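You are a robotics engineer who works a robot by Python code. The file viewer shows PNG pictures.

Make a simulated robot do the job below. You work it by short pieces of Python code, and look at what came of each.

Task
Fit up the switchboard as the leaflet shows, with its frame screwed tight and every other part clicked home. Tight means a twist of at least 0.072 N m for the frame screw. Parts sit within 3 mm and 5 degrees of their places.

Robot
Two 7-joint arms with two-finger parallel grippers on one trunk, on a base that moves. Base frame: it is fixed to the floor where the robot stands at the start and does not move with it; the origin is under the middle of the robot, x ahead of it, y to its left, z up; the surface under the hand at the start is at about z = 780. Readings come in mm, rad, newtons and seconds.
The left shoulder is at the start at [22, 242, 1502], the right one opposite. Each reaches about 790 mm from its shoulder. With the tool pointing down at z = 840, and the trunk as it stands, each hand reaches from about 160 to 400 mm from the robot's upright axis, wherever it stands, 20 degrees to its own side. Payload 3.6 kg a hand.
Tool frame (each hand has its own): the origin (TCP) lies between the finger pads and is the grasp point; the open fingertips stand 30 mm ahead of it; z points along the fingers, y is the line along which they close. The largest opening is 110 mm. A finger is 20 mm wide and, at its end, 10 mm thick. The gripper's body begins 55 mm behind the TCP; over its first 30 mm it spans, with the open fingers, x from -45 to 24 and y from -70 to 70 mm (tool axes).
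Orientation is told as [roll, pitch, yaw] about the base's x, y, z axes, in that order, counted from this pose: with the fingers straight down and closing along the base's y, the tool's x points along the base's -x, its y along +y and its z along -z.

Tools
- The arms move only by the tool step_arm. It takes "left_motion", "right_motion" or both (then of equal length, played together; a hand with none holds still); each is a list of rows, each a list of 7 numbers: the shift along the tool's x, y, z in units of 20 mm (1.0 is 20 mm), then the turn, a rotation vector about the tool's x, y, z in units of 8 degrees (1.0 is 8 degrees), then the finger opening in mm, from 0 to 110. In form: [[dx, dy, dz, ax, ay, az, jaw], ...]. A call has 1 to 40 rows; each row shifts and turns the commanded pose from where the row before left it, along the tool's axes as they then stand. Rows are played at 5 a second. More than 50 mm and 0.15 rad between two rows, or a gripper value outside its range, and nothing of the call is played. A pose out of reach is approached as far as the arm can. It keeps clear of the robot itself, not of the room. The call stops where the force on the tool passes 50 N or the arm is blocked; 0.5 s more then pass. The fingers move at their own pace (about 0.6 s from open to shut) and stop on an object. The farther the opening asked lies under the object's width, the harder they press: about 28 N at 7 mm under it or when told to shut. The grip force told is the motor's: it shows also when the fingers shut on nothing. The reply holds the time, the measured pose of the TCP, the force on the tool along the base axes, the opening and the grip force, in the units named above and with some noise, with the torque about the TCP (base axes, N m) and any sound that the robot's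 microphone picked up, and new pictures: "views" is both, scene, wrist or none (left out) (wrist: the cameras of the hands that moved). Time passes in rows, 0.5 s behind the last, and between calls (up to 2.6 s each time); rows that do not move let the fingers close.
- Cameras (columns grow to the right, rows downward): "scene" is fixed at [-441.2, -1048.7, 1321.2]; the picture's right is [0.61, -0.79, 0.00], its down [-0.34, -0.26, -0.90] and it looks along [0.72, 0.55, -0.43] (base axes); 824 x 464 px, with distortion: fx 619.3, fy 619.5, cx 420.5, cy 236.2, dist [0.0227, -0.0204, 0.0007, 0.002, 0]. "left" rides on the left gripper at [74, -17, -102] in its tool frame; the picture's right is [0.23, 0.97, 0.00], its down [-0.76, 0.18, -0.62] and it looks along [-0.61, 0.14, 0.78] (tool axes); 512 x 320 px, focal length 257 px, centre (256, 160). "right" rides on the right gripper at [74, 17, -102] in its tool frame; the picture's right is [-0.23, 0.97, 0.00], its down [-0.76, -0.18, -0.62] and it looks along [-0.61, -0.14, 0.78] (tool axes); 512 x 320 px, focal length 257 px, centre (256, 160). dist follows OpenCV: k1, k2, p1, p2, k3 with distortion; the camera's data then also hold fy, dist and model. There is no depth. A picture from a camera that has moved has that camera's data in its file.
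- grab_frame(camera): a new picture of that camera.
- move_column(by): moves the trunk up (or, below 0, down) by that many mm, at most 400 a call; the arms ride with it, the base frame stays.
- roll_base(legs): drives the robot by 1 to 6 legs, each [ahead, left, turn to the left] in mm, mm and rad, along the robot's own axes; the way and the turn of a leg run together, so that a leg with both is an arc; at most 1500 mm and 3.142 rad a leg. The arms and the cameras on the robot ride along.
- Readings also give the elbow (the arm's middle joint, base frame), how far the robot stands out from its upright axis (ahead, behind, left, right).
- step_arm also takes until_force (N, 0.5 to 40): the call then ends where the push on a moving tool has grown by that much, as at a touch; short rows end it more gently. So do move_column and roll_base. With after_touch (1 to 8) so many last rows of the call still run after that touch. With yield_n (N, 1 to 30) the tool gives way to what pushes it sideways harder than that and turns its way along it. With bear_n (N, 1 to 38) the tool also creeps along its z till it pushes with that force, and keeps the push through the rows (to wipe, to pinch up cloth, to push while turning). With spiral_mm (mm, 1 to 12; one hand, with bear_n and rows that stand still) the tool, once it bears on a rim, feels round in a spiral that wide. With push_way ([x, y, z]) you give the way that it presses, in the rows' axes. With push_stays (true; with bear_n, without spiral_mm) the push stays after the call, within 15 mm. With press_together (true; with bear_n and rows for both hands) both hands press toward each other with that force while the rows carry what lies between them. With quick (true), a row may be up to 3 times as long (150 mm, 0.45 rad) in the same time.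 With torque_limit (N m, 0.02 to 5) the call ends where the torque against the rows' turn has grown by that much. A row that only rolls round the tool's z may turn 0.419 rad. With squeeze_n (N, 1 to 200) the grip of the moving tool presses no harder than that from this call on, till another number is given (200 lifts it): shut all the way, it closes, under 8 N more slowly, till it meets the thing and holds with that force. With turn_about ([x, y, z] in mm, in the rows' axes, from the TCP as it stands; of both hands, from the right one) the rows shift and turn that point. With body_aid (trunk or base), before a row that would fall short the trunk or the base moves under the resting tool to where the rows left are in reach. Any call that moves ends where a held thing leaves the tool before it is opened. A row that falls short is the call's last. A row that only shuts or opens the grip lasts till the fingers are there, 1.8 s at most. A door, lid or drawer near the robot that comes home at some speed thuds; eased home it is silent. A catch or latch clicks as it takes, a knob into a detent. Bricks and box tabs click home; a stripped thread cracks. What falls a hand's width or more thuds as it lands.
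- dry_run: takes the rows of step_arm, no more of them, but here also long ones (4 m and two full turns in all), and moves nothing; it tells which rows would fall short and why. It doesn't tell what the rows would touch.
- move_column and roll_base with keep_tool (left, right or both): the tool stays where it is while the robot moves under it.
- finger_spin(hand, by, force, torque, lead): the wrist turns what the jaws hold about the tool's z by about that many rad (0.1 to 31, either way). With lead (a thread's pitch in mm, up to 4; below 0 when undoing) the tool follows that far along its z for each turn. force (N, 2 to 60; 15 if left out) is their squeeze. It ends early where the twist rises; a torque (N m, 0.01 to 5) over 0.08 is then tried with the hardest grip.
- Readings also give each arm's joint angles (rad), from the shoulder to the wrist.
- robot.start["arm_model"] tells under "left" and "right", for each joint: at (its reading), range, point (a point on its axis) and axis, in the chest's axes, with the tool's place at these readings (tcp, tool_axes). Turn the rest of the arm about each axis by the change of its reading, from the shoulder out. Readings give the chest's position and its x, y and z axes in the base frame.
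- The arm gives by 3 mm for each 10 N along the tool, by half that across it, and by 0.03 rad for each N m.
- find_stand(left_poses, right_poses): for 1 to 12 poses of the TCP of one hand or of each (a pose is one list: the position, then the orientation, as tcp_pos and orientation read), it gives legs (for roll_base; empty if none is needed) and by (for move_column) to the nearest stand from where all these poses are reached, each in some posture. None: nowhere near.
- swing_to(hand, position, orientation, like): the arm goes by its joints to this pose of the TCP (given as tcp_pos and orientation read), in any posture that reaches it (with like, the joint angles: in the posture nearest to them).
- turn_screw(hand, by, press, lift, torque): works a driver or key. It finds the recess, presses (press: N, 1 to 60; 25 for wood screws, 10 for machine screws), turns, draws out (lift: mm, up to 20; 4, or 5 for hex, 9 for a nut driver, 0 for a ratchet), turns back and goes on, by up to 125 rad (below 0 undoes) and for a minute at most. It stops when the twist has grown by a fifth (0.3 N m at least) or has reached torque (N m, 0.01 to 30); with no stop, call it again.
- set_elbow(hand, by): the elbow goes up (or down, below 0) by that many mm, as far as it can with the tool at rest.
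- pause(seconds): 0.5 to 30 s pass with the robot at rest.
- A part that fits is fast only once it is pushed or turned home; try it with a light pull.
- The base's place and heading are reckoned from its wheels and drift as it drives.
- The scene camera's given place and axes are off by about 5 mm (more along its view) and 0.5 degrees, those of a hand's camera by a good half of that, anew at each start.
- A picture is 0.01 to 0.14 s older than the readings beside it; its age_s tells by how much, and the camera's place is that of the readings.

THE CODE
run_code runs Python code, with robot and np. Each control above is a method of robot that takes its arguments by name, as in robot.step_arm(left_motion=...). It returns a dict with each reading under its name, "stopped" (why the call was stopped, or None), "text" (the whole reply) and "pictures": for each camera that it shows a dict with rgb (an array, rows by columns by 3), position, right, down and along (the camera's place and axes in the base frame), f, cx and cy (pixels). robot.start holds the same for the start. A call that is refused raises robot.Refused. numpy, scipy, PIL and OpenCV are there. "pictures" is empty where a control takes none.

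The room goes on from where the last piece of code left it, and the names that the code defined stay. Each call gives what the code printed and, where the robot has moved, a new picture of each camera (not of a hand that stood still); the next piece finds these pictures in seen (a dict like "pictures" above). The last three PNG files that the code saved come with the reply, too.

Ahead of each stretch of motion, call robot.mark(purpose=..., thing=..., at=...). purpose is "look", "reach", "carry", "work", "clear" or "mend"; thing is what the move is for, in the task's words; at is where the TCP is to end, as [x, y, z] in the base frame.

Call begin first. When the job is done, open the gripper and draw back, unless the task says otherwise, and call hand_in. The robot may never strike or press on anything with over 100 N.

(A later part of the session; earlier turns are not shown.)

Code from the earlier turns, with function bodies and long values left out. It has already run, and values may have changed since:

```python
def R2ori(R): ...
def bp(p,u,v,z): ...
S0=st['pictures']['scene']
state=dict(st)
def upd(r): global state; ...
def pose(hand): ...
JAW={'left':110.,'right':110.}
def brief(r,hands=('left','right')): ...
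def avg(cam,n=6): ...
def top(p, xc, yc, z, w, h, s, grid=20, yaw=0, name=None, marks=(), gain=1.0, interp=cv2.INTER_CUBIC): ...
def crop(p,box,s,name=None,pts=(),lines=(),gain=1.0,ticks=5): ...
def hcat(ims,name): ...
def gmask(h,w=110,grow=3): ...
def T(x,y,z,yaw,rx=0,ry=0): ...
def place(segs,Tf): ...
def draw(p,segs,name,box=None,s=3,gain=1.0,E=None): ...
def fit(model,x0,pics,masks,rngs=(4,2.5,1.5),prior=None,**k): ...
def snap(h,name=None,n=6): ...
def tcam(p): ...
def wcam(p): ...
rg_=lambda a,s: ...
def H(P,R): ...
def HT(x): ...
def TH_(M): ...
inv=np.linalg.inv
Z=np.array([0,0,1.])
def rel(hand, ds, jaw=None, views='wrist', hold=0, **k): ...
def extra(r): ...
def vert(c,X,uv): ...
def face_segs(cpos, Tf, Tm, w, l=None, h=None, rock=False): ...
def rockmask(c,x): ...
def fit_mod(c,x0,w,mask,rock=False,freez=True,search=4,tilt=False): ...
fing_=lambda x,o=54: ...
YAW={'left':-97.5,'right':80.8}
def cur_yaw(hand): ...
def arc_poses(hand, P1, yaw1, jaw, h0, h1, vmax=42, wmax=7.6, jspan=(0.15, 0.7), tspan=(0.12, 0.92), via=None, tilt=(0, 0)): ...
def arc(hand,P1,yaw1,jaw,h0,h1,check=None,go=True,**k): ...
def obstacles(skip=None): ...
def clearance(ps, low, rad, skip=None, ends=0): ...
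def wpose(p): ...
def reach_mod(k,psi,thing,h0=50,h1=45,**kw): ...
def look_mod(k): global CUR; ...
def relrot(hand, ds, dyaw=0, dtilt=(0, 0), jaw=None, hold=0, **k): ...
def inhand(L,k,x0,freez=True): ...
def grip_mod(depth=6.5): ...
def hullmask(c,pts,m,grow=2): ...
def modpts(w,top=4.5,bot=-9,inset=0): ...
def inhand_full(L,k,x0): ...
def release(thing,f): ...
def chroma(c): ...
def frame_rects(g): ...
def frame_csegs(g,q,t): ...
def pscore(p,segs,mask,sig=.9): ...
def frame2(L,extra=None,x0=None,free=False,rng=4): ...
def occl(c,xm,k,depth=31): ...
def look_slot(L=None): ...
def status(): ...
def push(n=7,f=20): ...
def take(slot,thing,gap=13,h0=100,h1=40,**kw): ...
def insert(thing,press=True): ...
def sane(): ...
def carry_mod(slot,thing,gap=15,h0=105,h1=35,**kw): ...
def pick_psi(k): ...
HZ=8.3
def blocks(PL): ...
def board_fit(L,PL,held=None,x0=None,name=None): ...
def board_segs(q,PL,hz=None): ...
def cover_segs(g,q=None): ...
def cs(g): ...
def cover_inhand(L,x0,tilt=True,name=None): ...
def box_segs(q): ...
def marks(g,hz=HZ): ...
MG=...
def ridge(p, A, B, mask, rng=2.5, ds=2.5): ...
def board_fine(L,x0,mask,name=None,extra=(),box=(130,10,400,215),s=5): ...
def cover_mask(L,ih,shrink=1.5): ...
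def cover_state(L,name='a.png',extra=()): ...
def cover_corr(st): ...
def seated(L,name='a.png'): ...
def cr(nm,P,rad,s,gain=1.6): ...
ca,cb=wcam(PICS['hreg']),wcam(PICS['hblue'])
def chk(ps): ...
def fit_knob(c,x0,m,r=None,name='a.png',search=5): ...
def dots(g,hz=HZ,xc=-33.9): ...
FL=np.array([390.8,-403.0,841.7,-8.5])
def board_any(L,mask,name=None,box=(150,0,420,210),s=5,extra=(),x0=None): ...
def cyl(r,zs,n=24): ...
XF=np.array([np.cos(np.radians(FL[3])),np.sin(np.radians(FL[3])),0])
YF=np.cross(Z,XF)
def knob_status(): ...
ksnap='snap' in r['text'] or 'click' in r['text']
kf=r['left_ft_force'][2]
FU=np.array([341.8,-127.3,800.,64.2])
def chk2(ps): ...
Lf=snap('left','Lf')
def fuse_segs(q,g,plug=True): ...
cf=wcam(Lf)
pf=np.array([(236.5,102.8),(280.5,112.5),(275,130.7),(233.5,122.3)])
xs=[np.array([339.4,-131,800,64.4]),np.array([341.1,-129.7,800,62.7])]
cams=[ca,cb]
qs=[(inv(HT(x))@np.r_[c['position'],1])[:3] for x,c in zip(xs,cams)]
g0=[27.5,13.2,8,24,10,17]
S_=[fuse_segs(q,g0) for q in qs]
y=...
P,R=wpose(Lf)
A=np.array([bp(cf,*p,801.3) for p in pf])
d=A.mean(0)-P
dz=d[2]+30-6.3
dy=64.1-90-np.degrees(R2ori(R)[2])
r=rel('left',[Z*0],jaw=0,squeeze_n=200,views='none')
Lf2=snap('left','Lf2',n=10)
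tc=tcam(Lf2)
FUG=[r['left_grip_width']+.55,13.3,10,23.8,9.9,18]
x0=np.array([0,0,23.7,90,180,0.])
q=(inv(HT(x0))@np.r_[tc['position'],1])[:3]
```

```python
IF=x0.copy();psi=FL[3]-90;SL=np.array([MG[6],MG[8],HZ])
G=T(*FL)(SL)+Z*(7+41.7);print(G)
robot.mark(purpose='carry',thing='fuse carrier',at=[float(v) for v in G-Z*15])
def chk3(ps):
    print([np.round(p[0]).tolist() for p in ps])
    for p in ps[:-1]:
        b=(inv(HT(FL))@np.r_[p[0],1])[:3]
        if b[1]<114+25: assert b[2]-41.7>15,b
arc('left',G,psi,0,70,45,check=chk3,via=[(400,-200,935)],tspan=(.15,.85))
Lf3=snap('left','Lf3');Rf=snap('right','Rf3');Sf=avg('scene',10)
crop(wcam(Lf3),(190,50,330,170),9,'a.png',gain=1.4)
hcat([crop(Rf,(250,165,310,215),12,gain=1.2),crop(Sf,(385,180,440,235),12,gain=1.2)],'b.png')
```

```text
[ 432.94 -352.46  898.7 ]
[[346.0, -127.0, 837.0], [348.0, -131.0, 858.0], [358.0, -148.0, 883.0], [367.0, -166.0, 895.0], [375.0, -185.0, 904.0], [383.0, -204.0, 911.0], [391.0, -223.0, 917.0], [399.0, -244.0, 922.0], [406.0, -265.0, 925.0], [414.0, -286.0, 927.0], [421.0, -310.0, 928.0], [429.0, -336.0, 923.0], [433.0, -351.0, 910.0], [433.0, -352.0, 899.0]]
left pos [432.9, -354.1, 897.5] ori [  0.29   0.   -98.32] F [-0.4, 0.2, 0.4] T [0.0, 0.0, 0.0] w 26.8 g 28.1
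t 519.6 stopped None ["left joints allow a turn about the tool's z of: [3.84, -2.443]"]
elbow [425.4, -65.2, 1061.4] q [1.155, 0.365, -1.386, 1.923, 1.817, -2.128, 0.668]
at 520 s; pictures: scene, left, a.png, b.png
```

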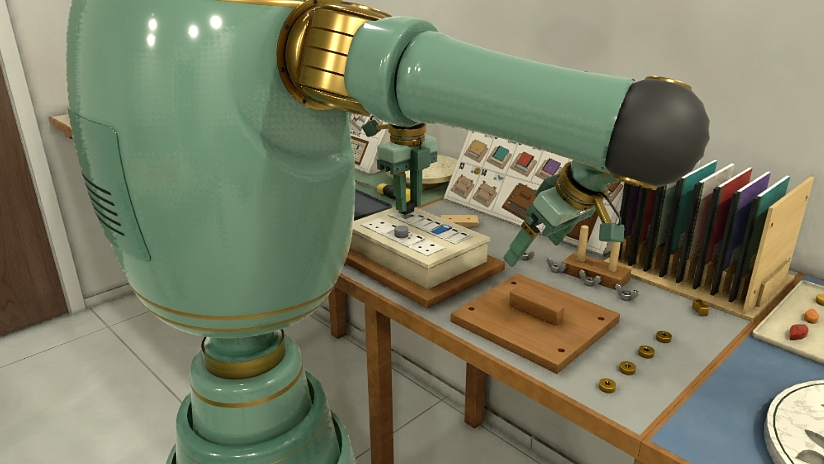

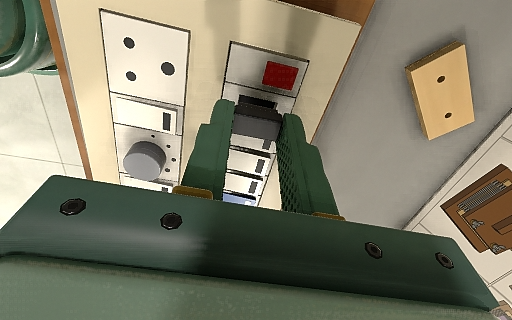

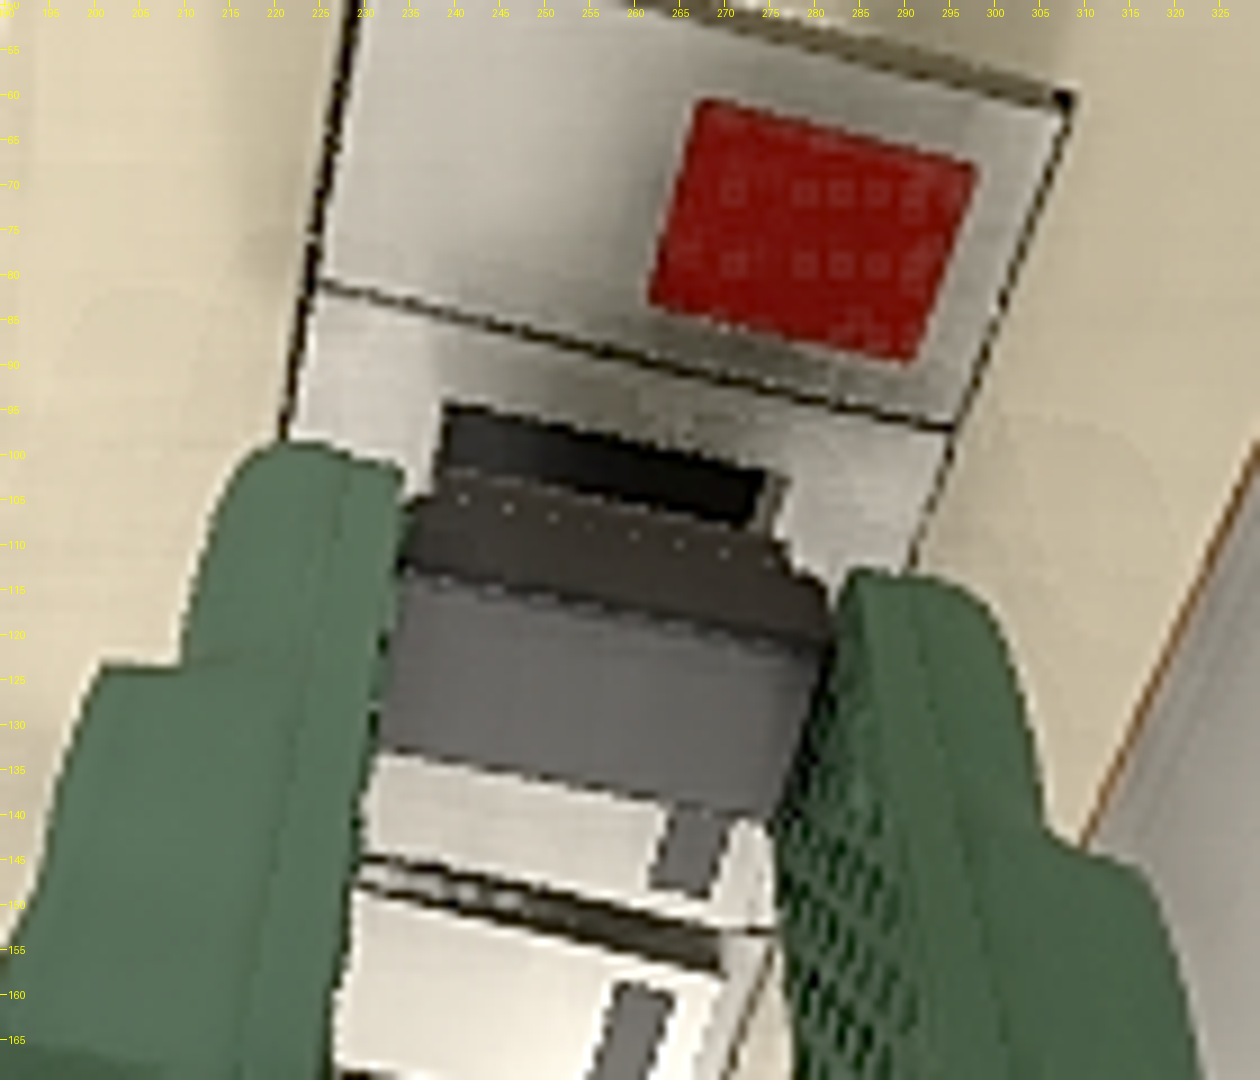

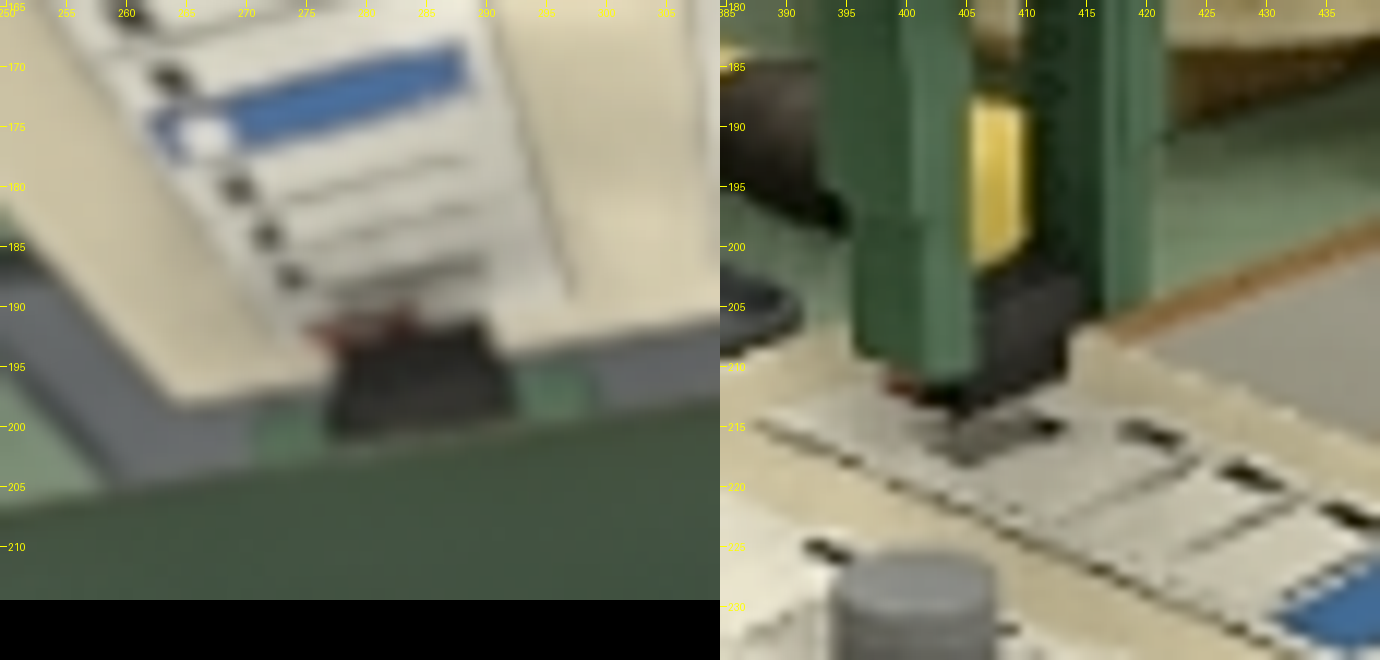

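```python
def fuse_state(L,name='a.png'):
    tc=tcam(L);P,R=wpose(L);m=gmask('left',L['w']+3,1);q=(inv(HT(IF))@np.r_[tc['position'],1])[:3];sg=fuse_segs(q,FUG)
    lg=[s for s in sg if abs(s[0][0]-s[1][0])>5 and s[0][2]!=-FUG[2]]
    y=fit(lambda y,i:place(lg,T(y[0],0,IF[2],y[1],180,0)),IF[[0,3]],[tc],[m],rngs=(1.5,1.2),ds=1.2,thr=2);ih=np.array([y[0],0,IF[2],y[1],180,0])
    pts=np.array([(sx*FUG[0]/2,sy*FUG[1]/2,z) for sx in(-1,1) for sy in(-1,1) for z in(0,-10)]+[(sx*12,sy*5,-18) for sx in(-1,1) for sy in(-1,1)])
    mk=hullmask(tc,T(*ih)(pts),gmask('left',L['w']+1,2),2)
    mk=hullmask(wcam(L),T(*FL)(cyl(14,(HZ,HZ+15))+[-33.9,0,0]),mk,3)
    xb=board_any(L,mk);M=inv(HT(xb))@H(P,R)@HT(ih);xm=TH_(M);bot=T(*xm)([0,0,-18])-SL
    print('in hand',ih,'board',xb,'\nplug foot from slot',bot,'turn',xm[3:])
    Mw=H(P,R)@HT(ih);draw(wcam(L),place(sg,T(*TH_(Mw)))+place(marks(MG),T(*xb)),name,(215,75,300,150),13,gain=1.5)
    return bot,xm
bot,xm=fuse_state(Lf3)
```

```text
n [60] median res 0.32
edges 73 [16, 10, 0, 16, 0] res 0.12
in hand [ -0.03   0.    23.7   89.45 180.     0.  ] board [ 391.59 -403.78  840.45   -8.35] 
plug foot from slot [-0.32 -0.99  7.05] turn [ 0.6   0.15 -0.31]
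at 520 s; pictures: a.png
```

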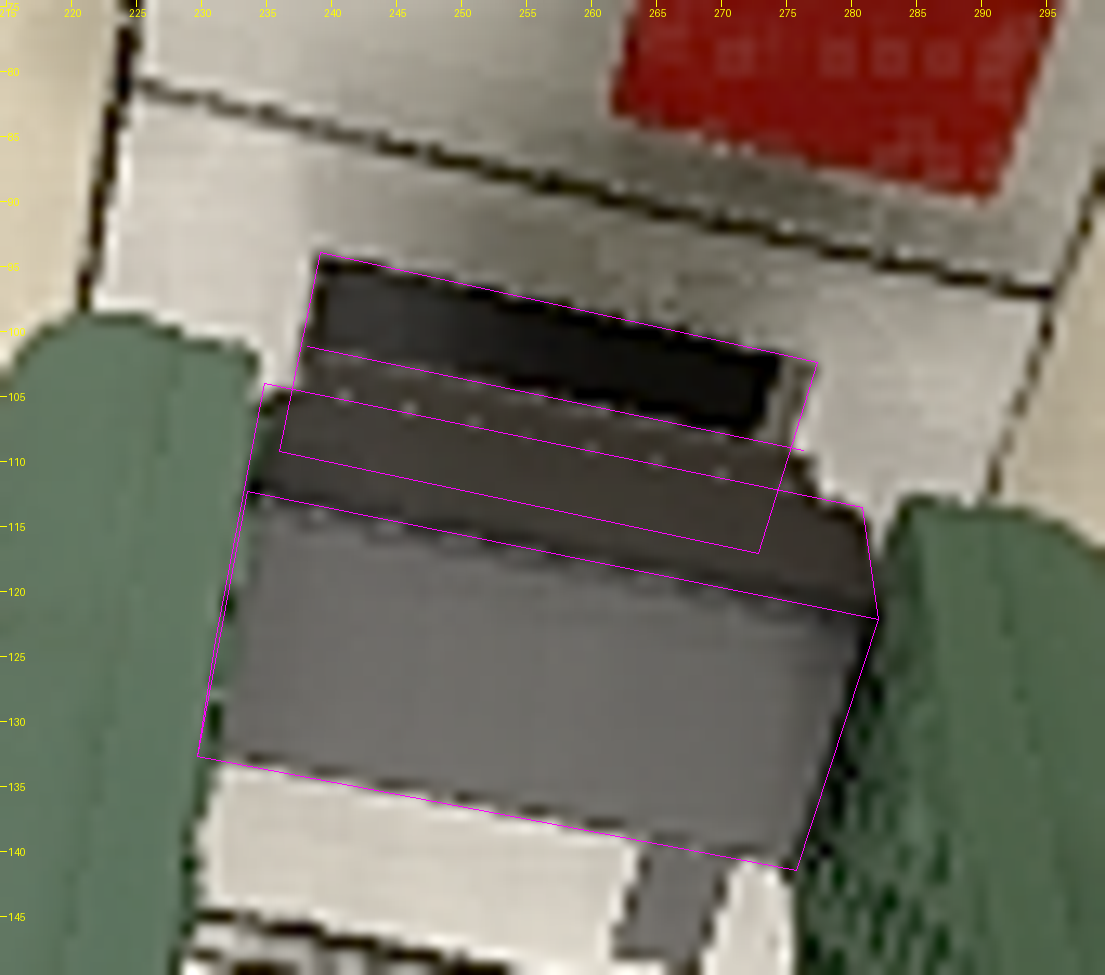

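```python
d=-XF*bot[0]-YF*bot[1]
robot.mark(purpose='work',thing='fuse carrier',at=[float(v) for v in pose('left')[0]+d-Z*15])
r=relrot('left',[d-Z*2,-Z*3.2,-Z*2.5,-Z*2.5,-Z*2.8],-xm[3],until_force=5);print(r['text'].split('\n')[-1])
Lf4=snap('left','Lf4');bot,xm=fuse_state(Lf4)
hcat([crop(snap('right'),(250,165,310,215),12,gain=1.2),crop(avg('scene',8),(385,180,440,235),12,gain=1.2)],'b.png')
```

```text
left pos [432.6, -351.2, 890.9] ori [  0.29   0.11 -98.78] F [-0.1, 1.6, 2.7] T [0.0, 0.0, 0.01] w 26.8 g 27.5
t 521.2 stopped stopped in row 5 (left hand): the force on the tool changed by as much as was asked; the commanded pose now lies on the row's line, as far along as the tool got ["left joints allow a turn about the tool's z of: [3.84, -2.443]", "stopped in row 5 (left hand): the force on the tool changed by as much as was asked; the commanded pose now lies on the row's line, as far along as the tool got"]
stopped in row 5 (left hand): the force on the tool changed by as much as was asked; the commanded pose now lies on the row's line, as far along as the tool got
n [60] median res 0.25
edges 46 [9, 10, 0, 15, 0] res 0.12
in hand [ -0.12   0.    23.7   89.07 180.     0.  ] board [ 390.68 -402.55  842.03   -8.45] 
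plug foot from slot [-0.05  0.68 -1.13] turn [ 0.55  0.09 -0.32]
at 521 s; pictures: scene, left, a.png, b.png
```

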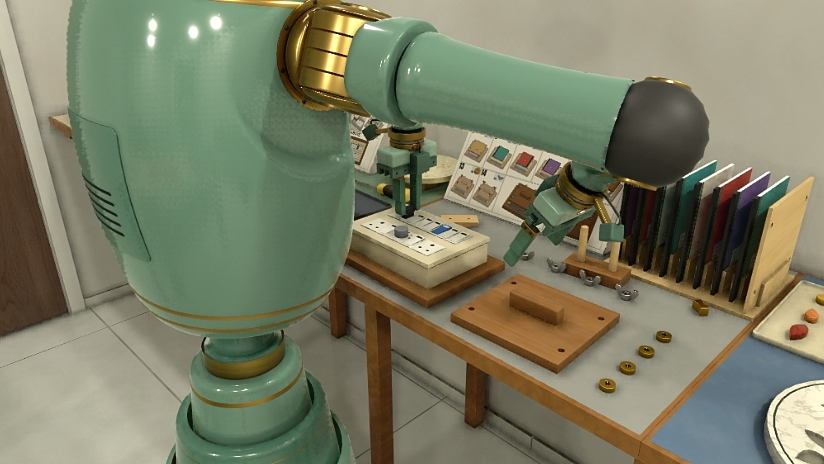

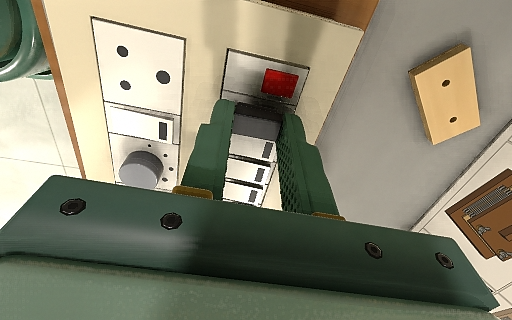

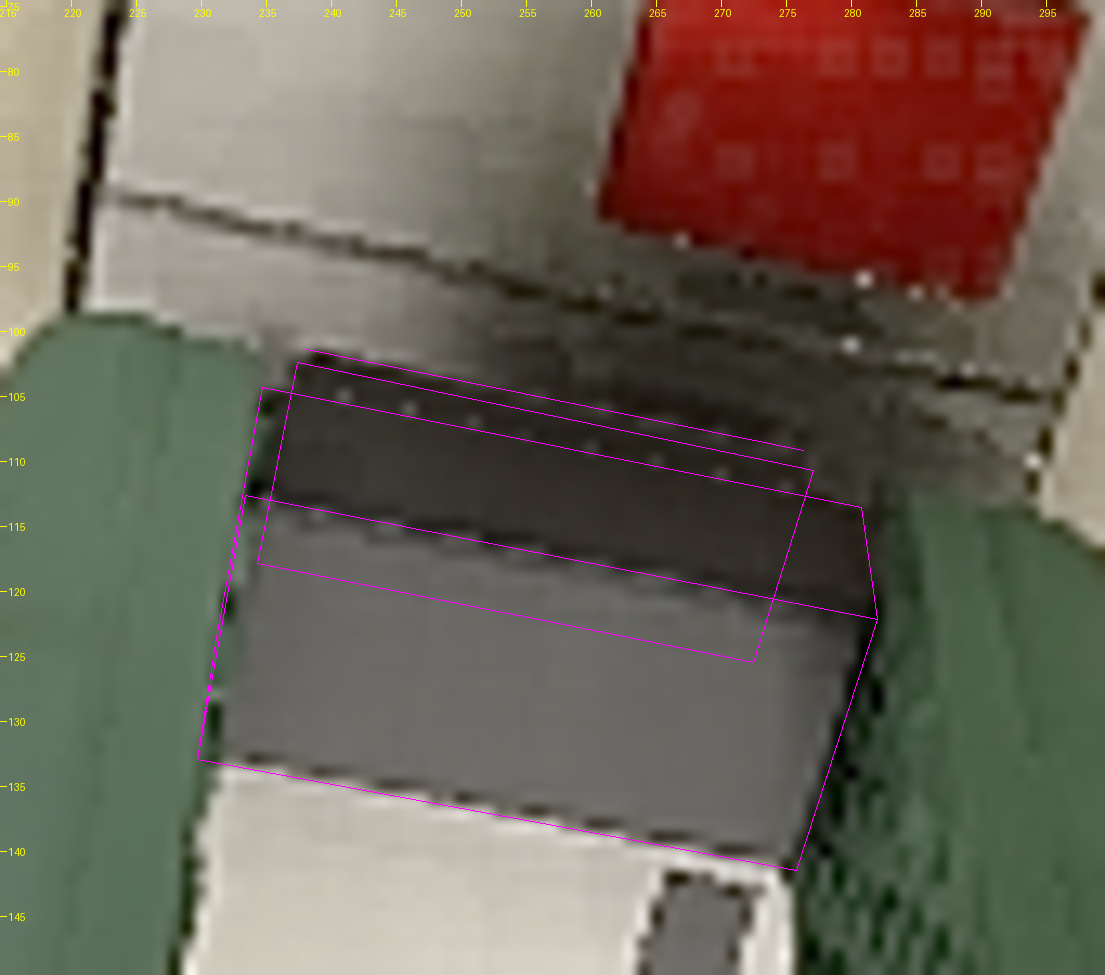

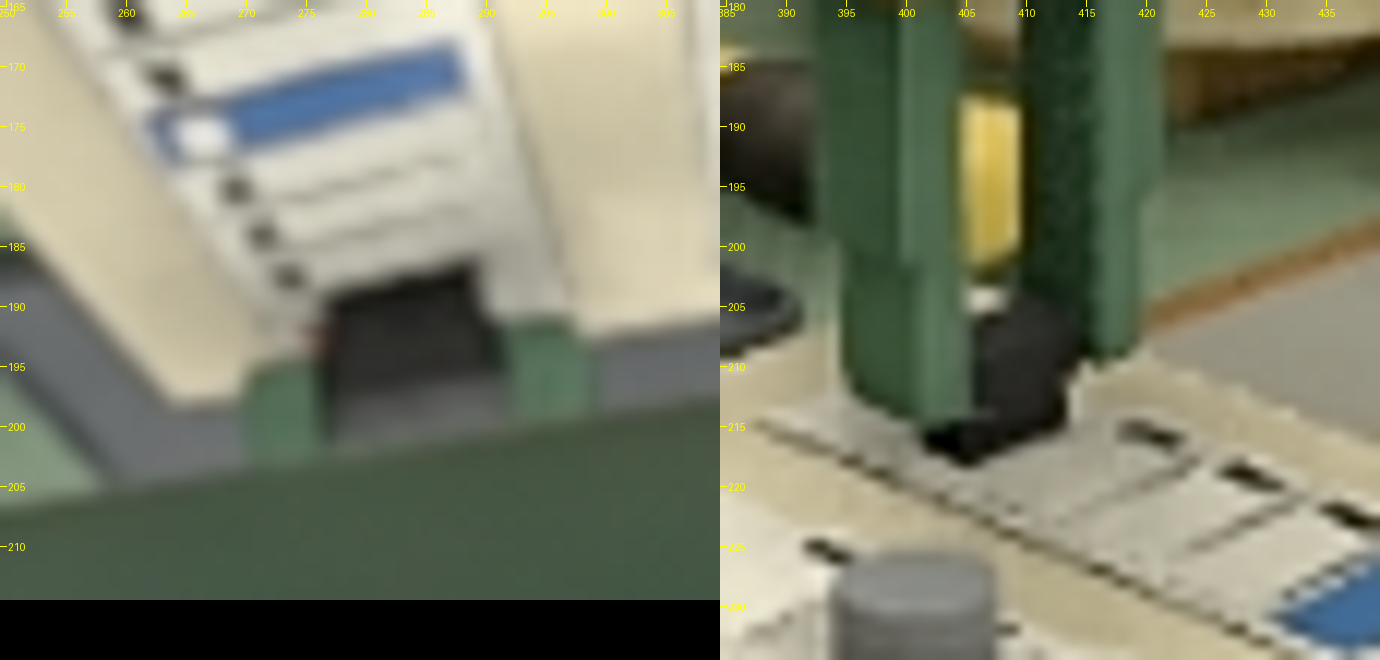

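```python
r=relrot('left',[-YF*1.1+Z*1.0,-Z*1.2,-Z*2,-Z*2.3,-Z*2.3],-.2,until_force=5);print(r['text'].split('\n')[-1])
IF[2]=22.8;IF[0]=.5
Lf4=snap('left','Lf4');bot,xm=fuse_state(Lf4)
hcat([crop(snap('right'),(250,165,310,215),12,gain=1.2),crop(avg('scene',8),(385,180,440,235),12,gain=1.2)],'b.png')
```

```text
left pos [432.6, -353.3, 886.3] ori [  0.11   0.17 -99.24] F [-1.1, 0.1, 0.6] T [0.02, 0.06, -0.01] w 26.8 g 27.7
t 523.0 stopped stopped in row 5 (left hand): the force on the tool changed by as much as was asked; the commanded pose now lies on the row's line, as far along as the tool got ["left joints allow a turn about the tool's z of: [3.84, -2.443]", "stopped in row 5 (left hand): the force on the tool changed by as much as was asked; the commanded pose now lies on the row's line, as far along as the tool got"]
stopped in row 5 (left hand): the force on the tool changed by as much as was asked; the commanded pose now lies on the row's line, as far along as the tool got
n [49] median res 0.37
edges 47 [9, 10, 0, 16, 0] res 0.12
in hand [  0.28   0.    22.8   88.87 180.     0.  ] board [ 390.65 -403.03  841.7    -8.43] 
plug foot from slot [ 0.2  -0.54 -4.5 ] turn [ 0.21  0.07 -0.26]
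at 523 s; pictures: scene, left, a.png, b.png
```

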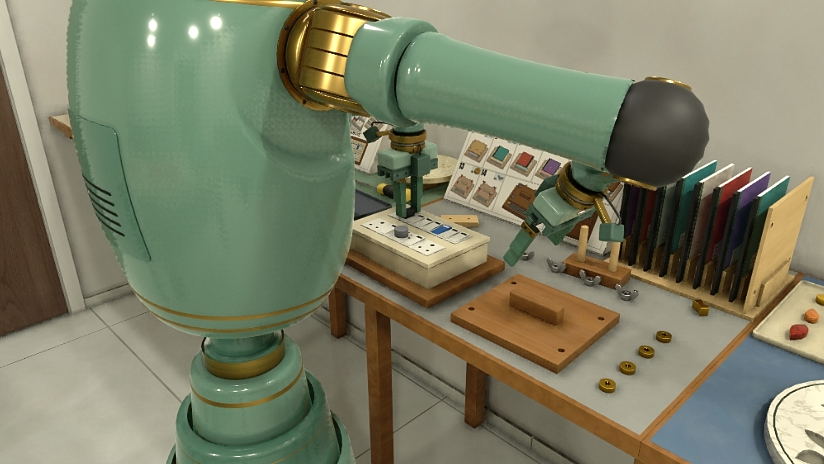

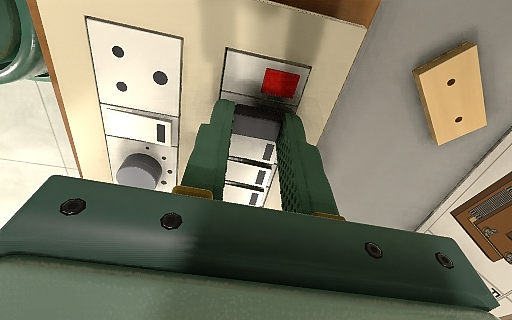

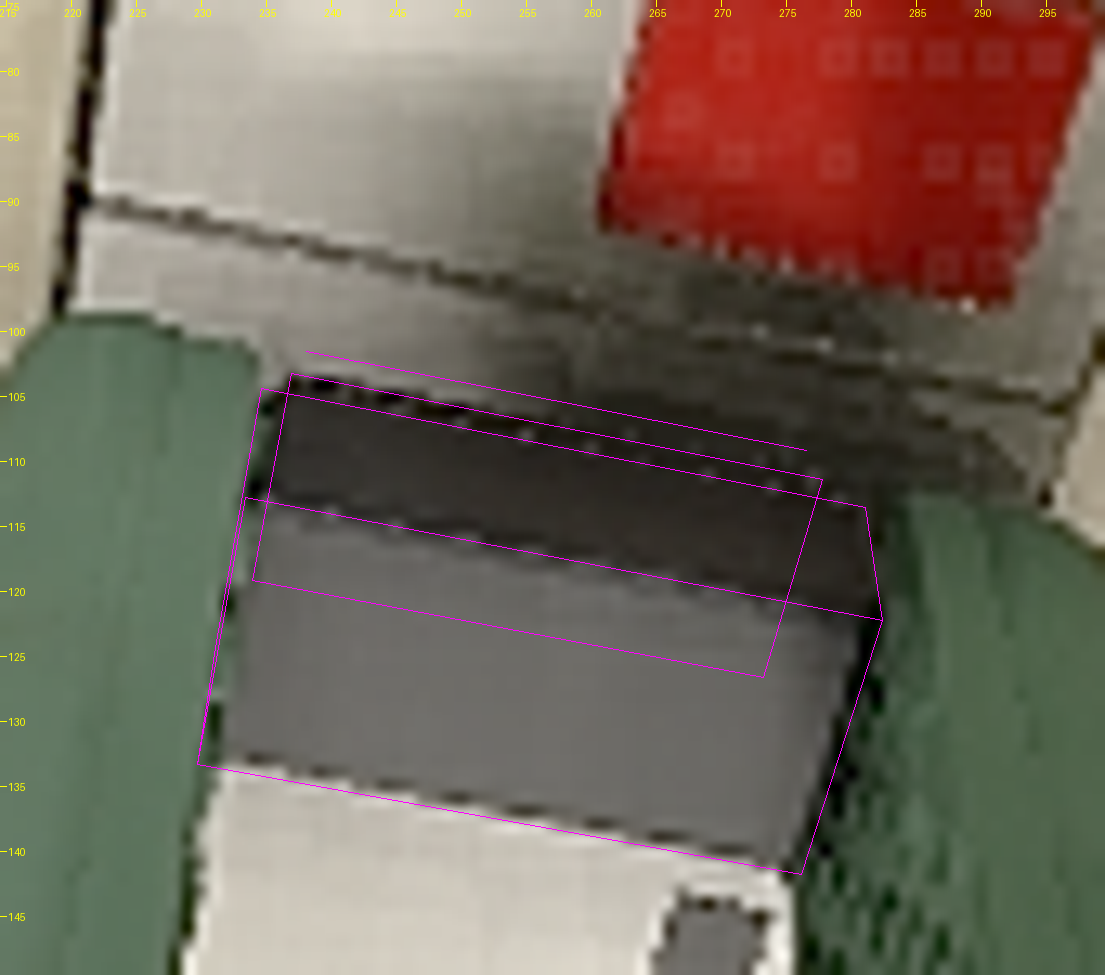

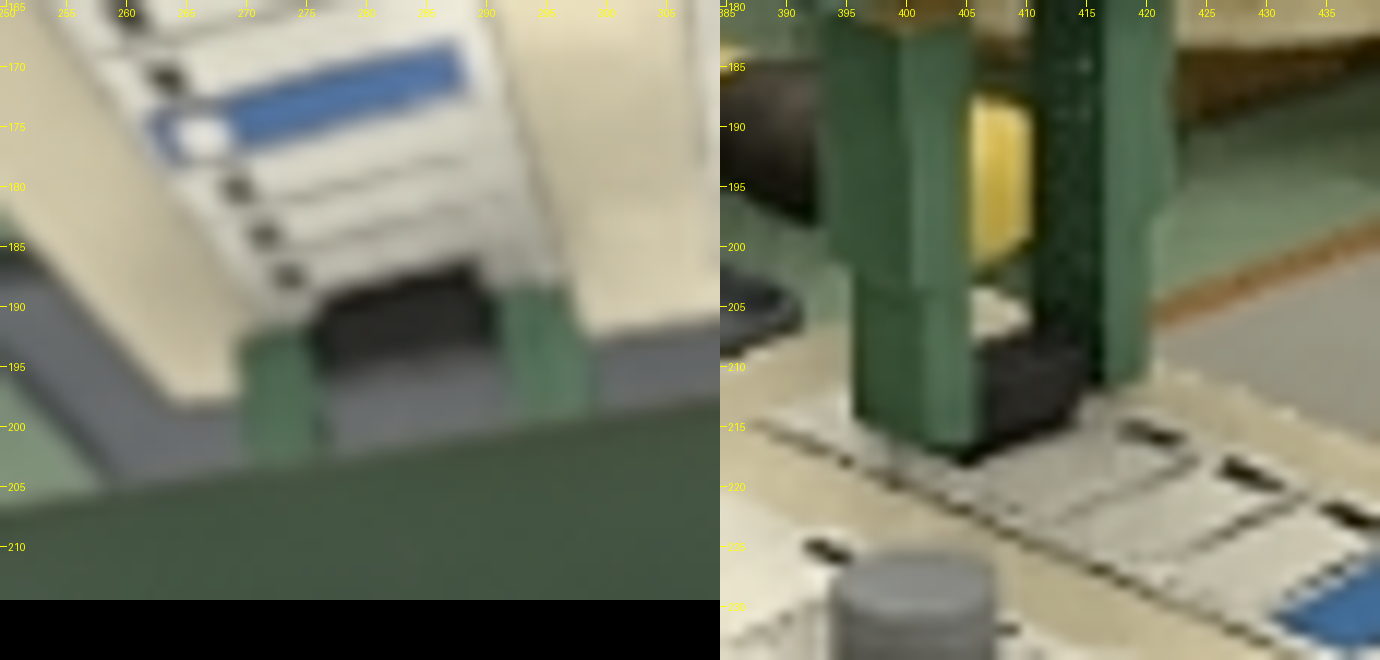

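```python
r=rel('left',[YF*.3-XF*.15-Z*1.5]+[-Z*1.5]*6,until_force=20,views='none');fsnap='snap' in r['text'];ff=r['left_ft_force'][2];print(fsnap)
Lf5=snap('left','Lf5');bot,xm=fuse_state(Lf5)
hcat([crop(snap('right'),(250,165,310,215),12,gain=1.2),crop(avg('scene',8),(385,180,440,235),12,gain=1.2)],'b.png')
```

```text
left pos [432.1, -351.9, 881.9] ori [  0.4    0.06 -99.29] F [-0.6, 0.1, 13.0] T [0.09, 0.07, 0.01] w 26.8 g 28.4
t 524.5 stopped None ["left joints allow a turn about the tool's z of: [3.665, -2.443]", 'heard: snap']
True
n [56] median res 0.37
edges 49 [6, 10, 0, 16, 0] res 0.09
in hand [  0.36   0.    22.8   90.84 180.     0.  ] board [ 390.16 -401.59  841.59   -8.35] 
plug foot from slot [ 0.37 -0.63 -8.79] turn [-1.78 -0.03 -0.4 ]
at 525 s; pictures: scene, left, a.png, b.png
```

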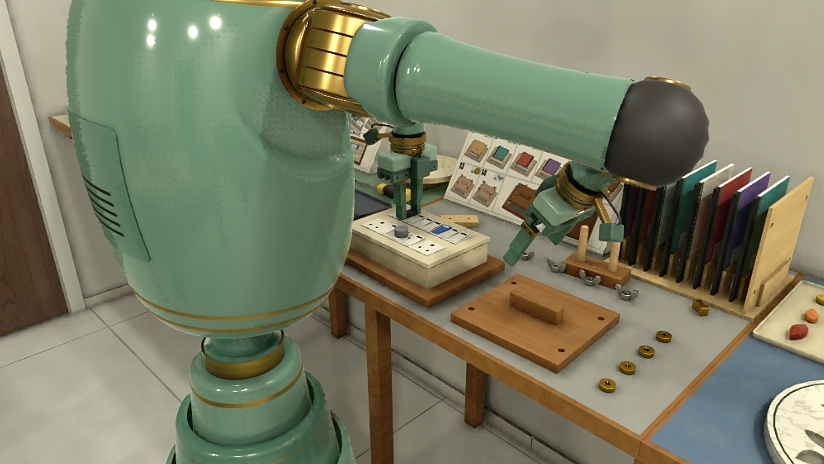

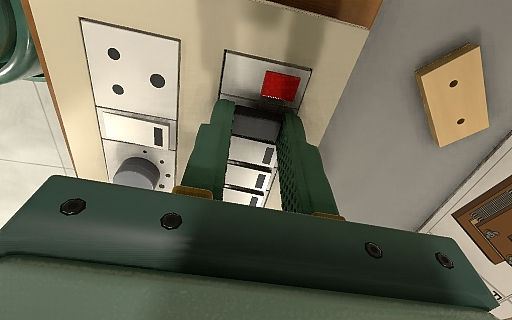

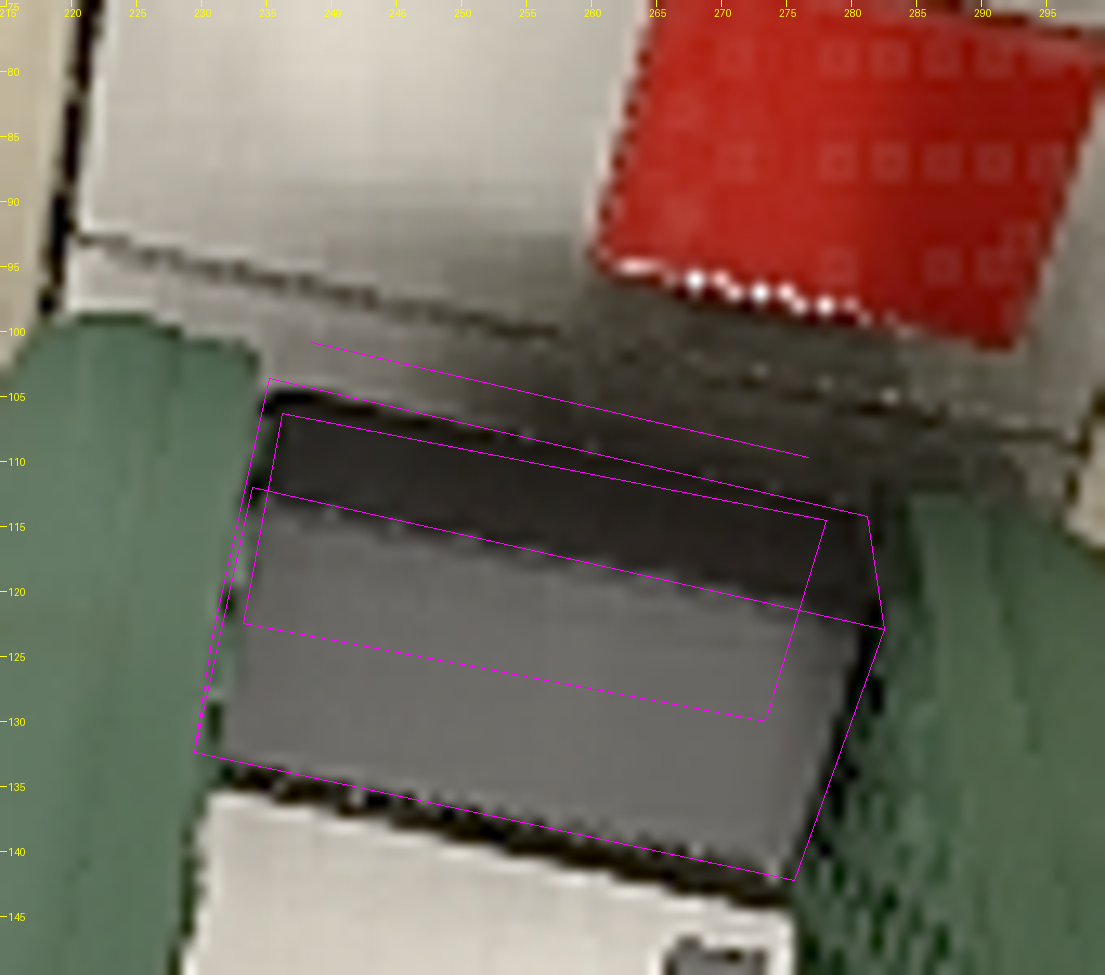

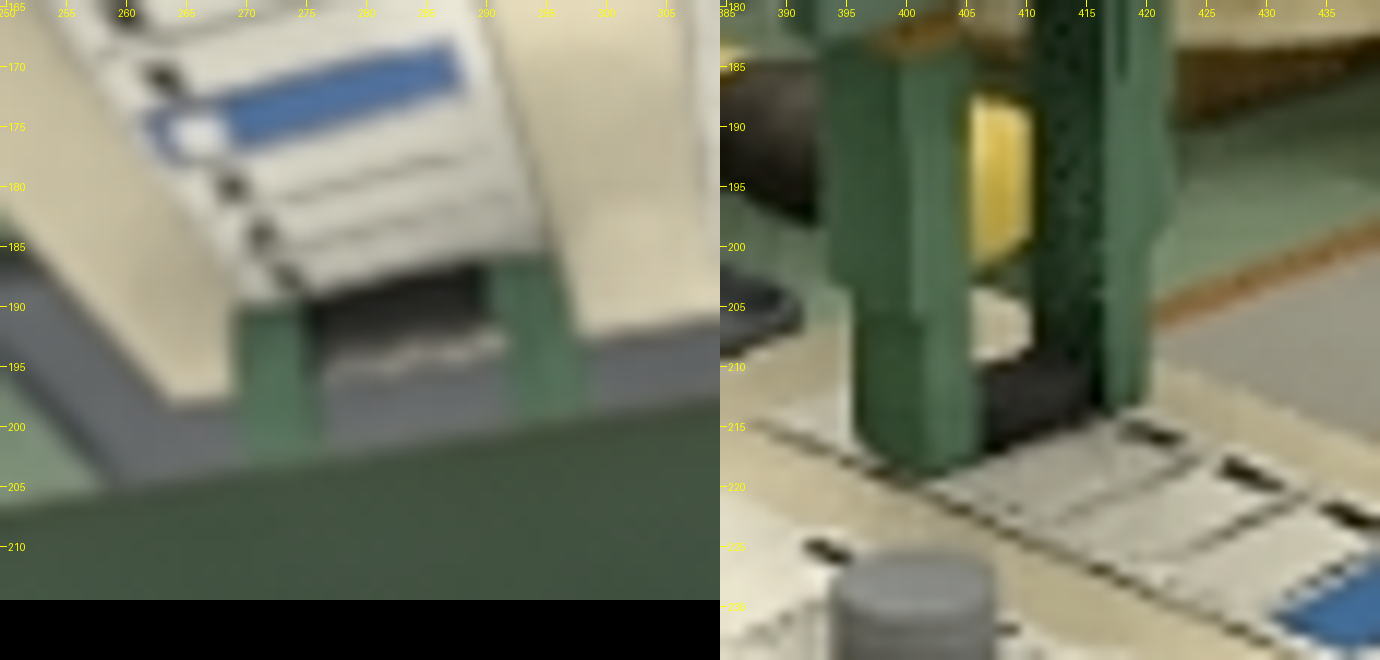

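```python
assert fsnap
P,R=pose('left');E=T(*FL)([15,95,150]);robot.mark(purpose='clear',thing='fuse carrier',at=[float(v) for v in E])
r=upd(robot.step_arm(left_motion=[[0,0,-max(0,ff*.33-.5)/20,0,0,0,0],[0,0,0,0,0,0,0],[0,0,0,0,0,0,40],[0,0,0,0,0,0,40]],views='none'));JAW['left']=40;brief(r,('left',));assert r['left_grip_width']>36
YAW['left']=np.degrees(state['left_orientation'][2])
arc('left',E,YAW['left'],100,70,0,check=chk,jspan=(.15,.8))
Le=snap('left','Le',n=8);Se=avg('scene',10);Re=snap('right','Re')
o=T(*FL)([0,0,HZ]);top(wcam(Le),o[0],o[1],o[2],270,200,5,grid=0,yaw=FL[3],name='a.png')
crop(Se,(335,185,505,300),8,'b.png',ticks=20)
hcat([crop(S0,(330,130,824,464),2,ticks=50).resize((741,501)),crop(Se,(330,130,824,464),2,ticks=50).resize((741,501))],'c.png')
```

```text
left pos [431.5, -353.4, 880.7] ori [  0.17   0.   -99.35] F [-0.6, 0.1, 0.2] T [0.02, 0.04, 0.04] w 39.8 g 0.4
t 525.6 stopped None ["left joints allow a turn about the tool's z of: [3.84, -2.443]"]
[[431.0, -353.0, 892.0], [431.0, -352.0, 911.0], [429.0, -344.0, 942.0], [425.0, -329.0, 969.0], [422.0, -318.0, 984.0], [420.0, -311.0, 992.0]]
left pos [420.7, -311.3, 991.3] ori [ -0.17   0.17 -99.35] F [-0.6, -0.1, 0.9] T [-0.02, -0.03, 0.0] w 99.3 g 0.1
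t 527.4 stopped None ["left joints allow a turn about the tool's z of: [4.189, -2.443]"]
elbow [448.9, -22.6, 1133.9] q [1.401, 0.504, -1.368, 2.143, 2.155, -2.189, 0.812]
at 527 s; pictures: scene, left, a.png, b.png, c.png
```

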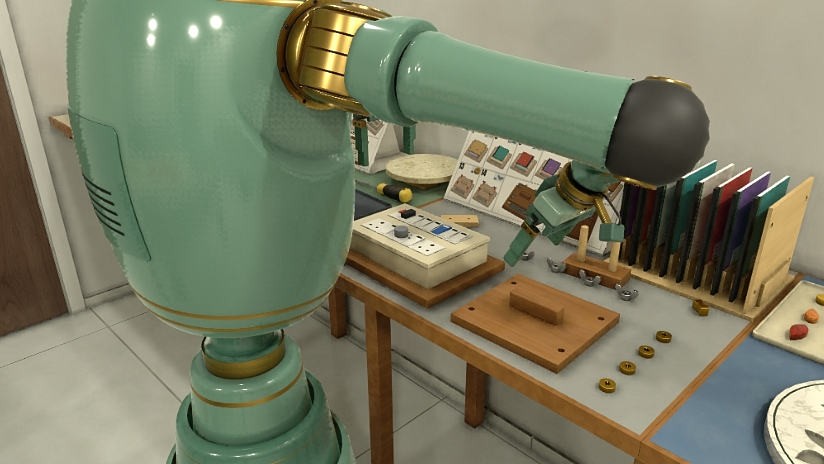

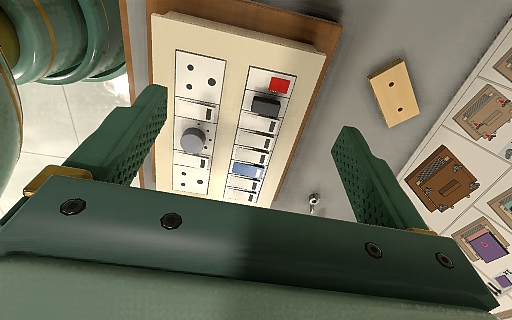

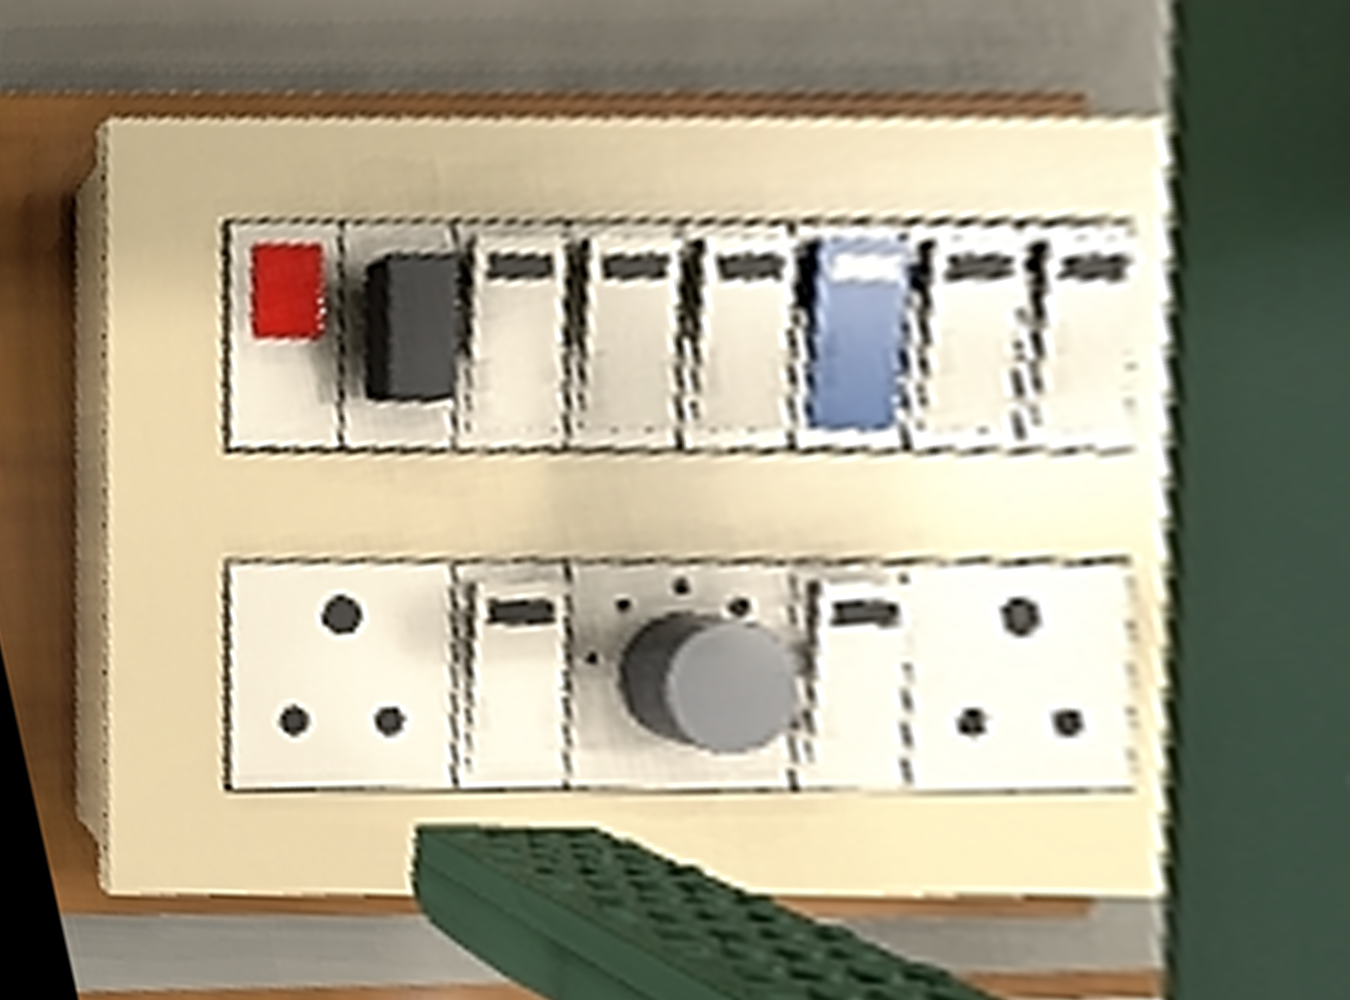

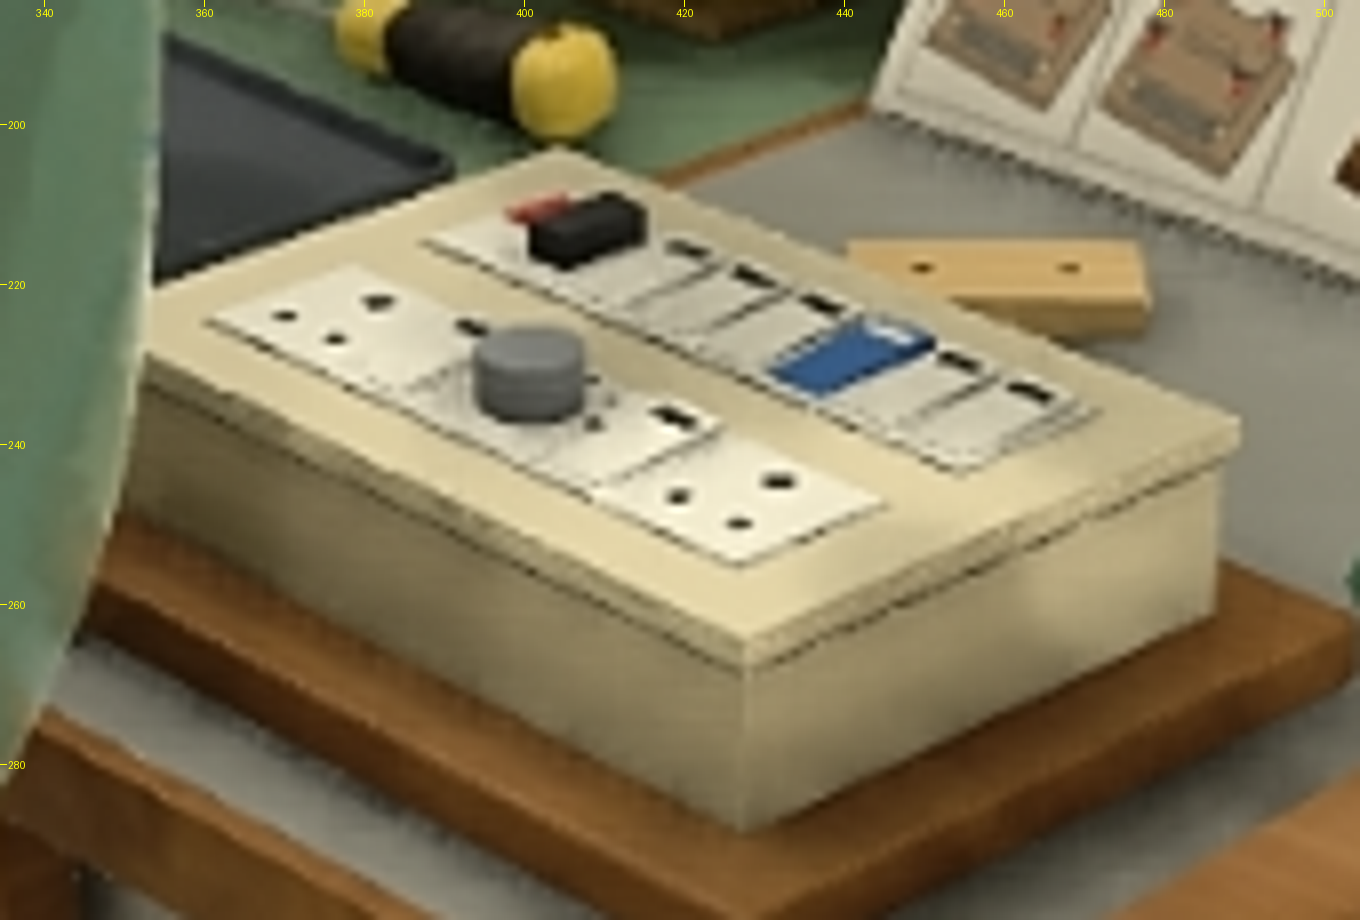

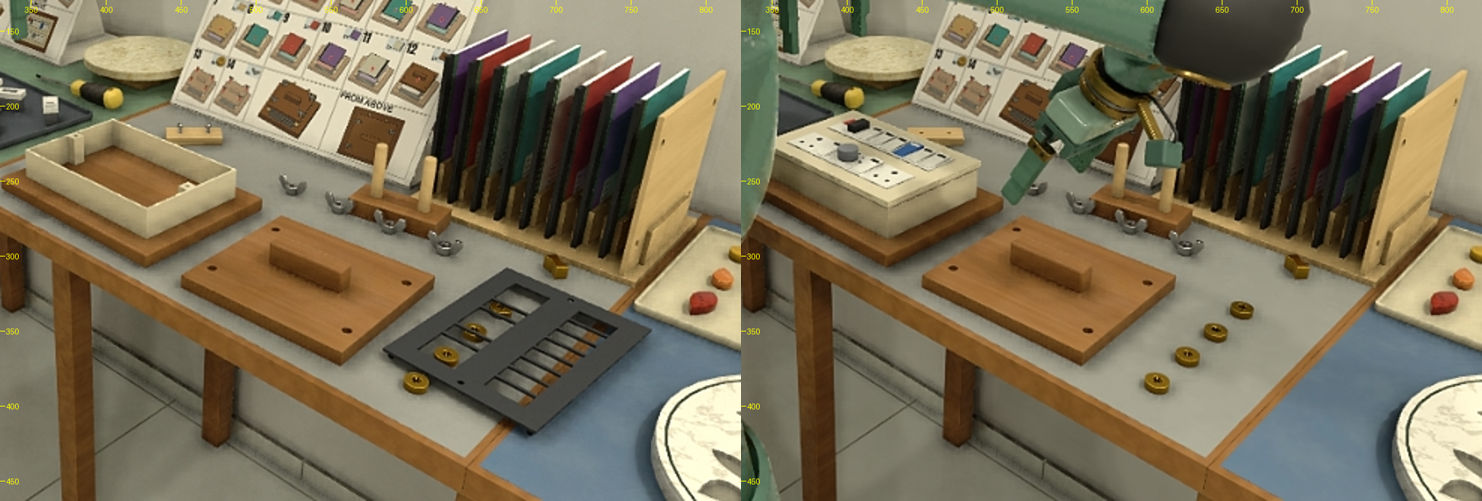

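Request:
hand_in()

```text
Handed in.
```

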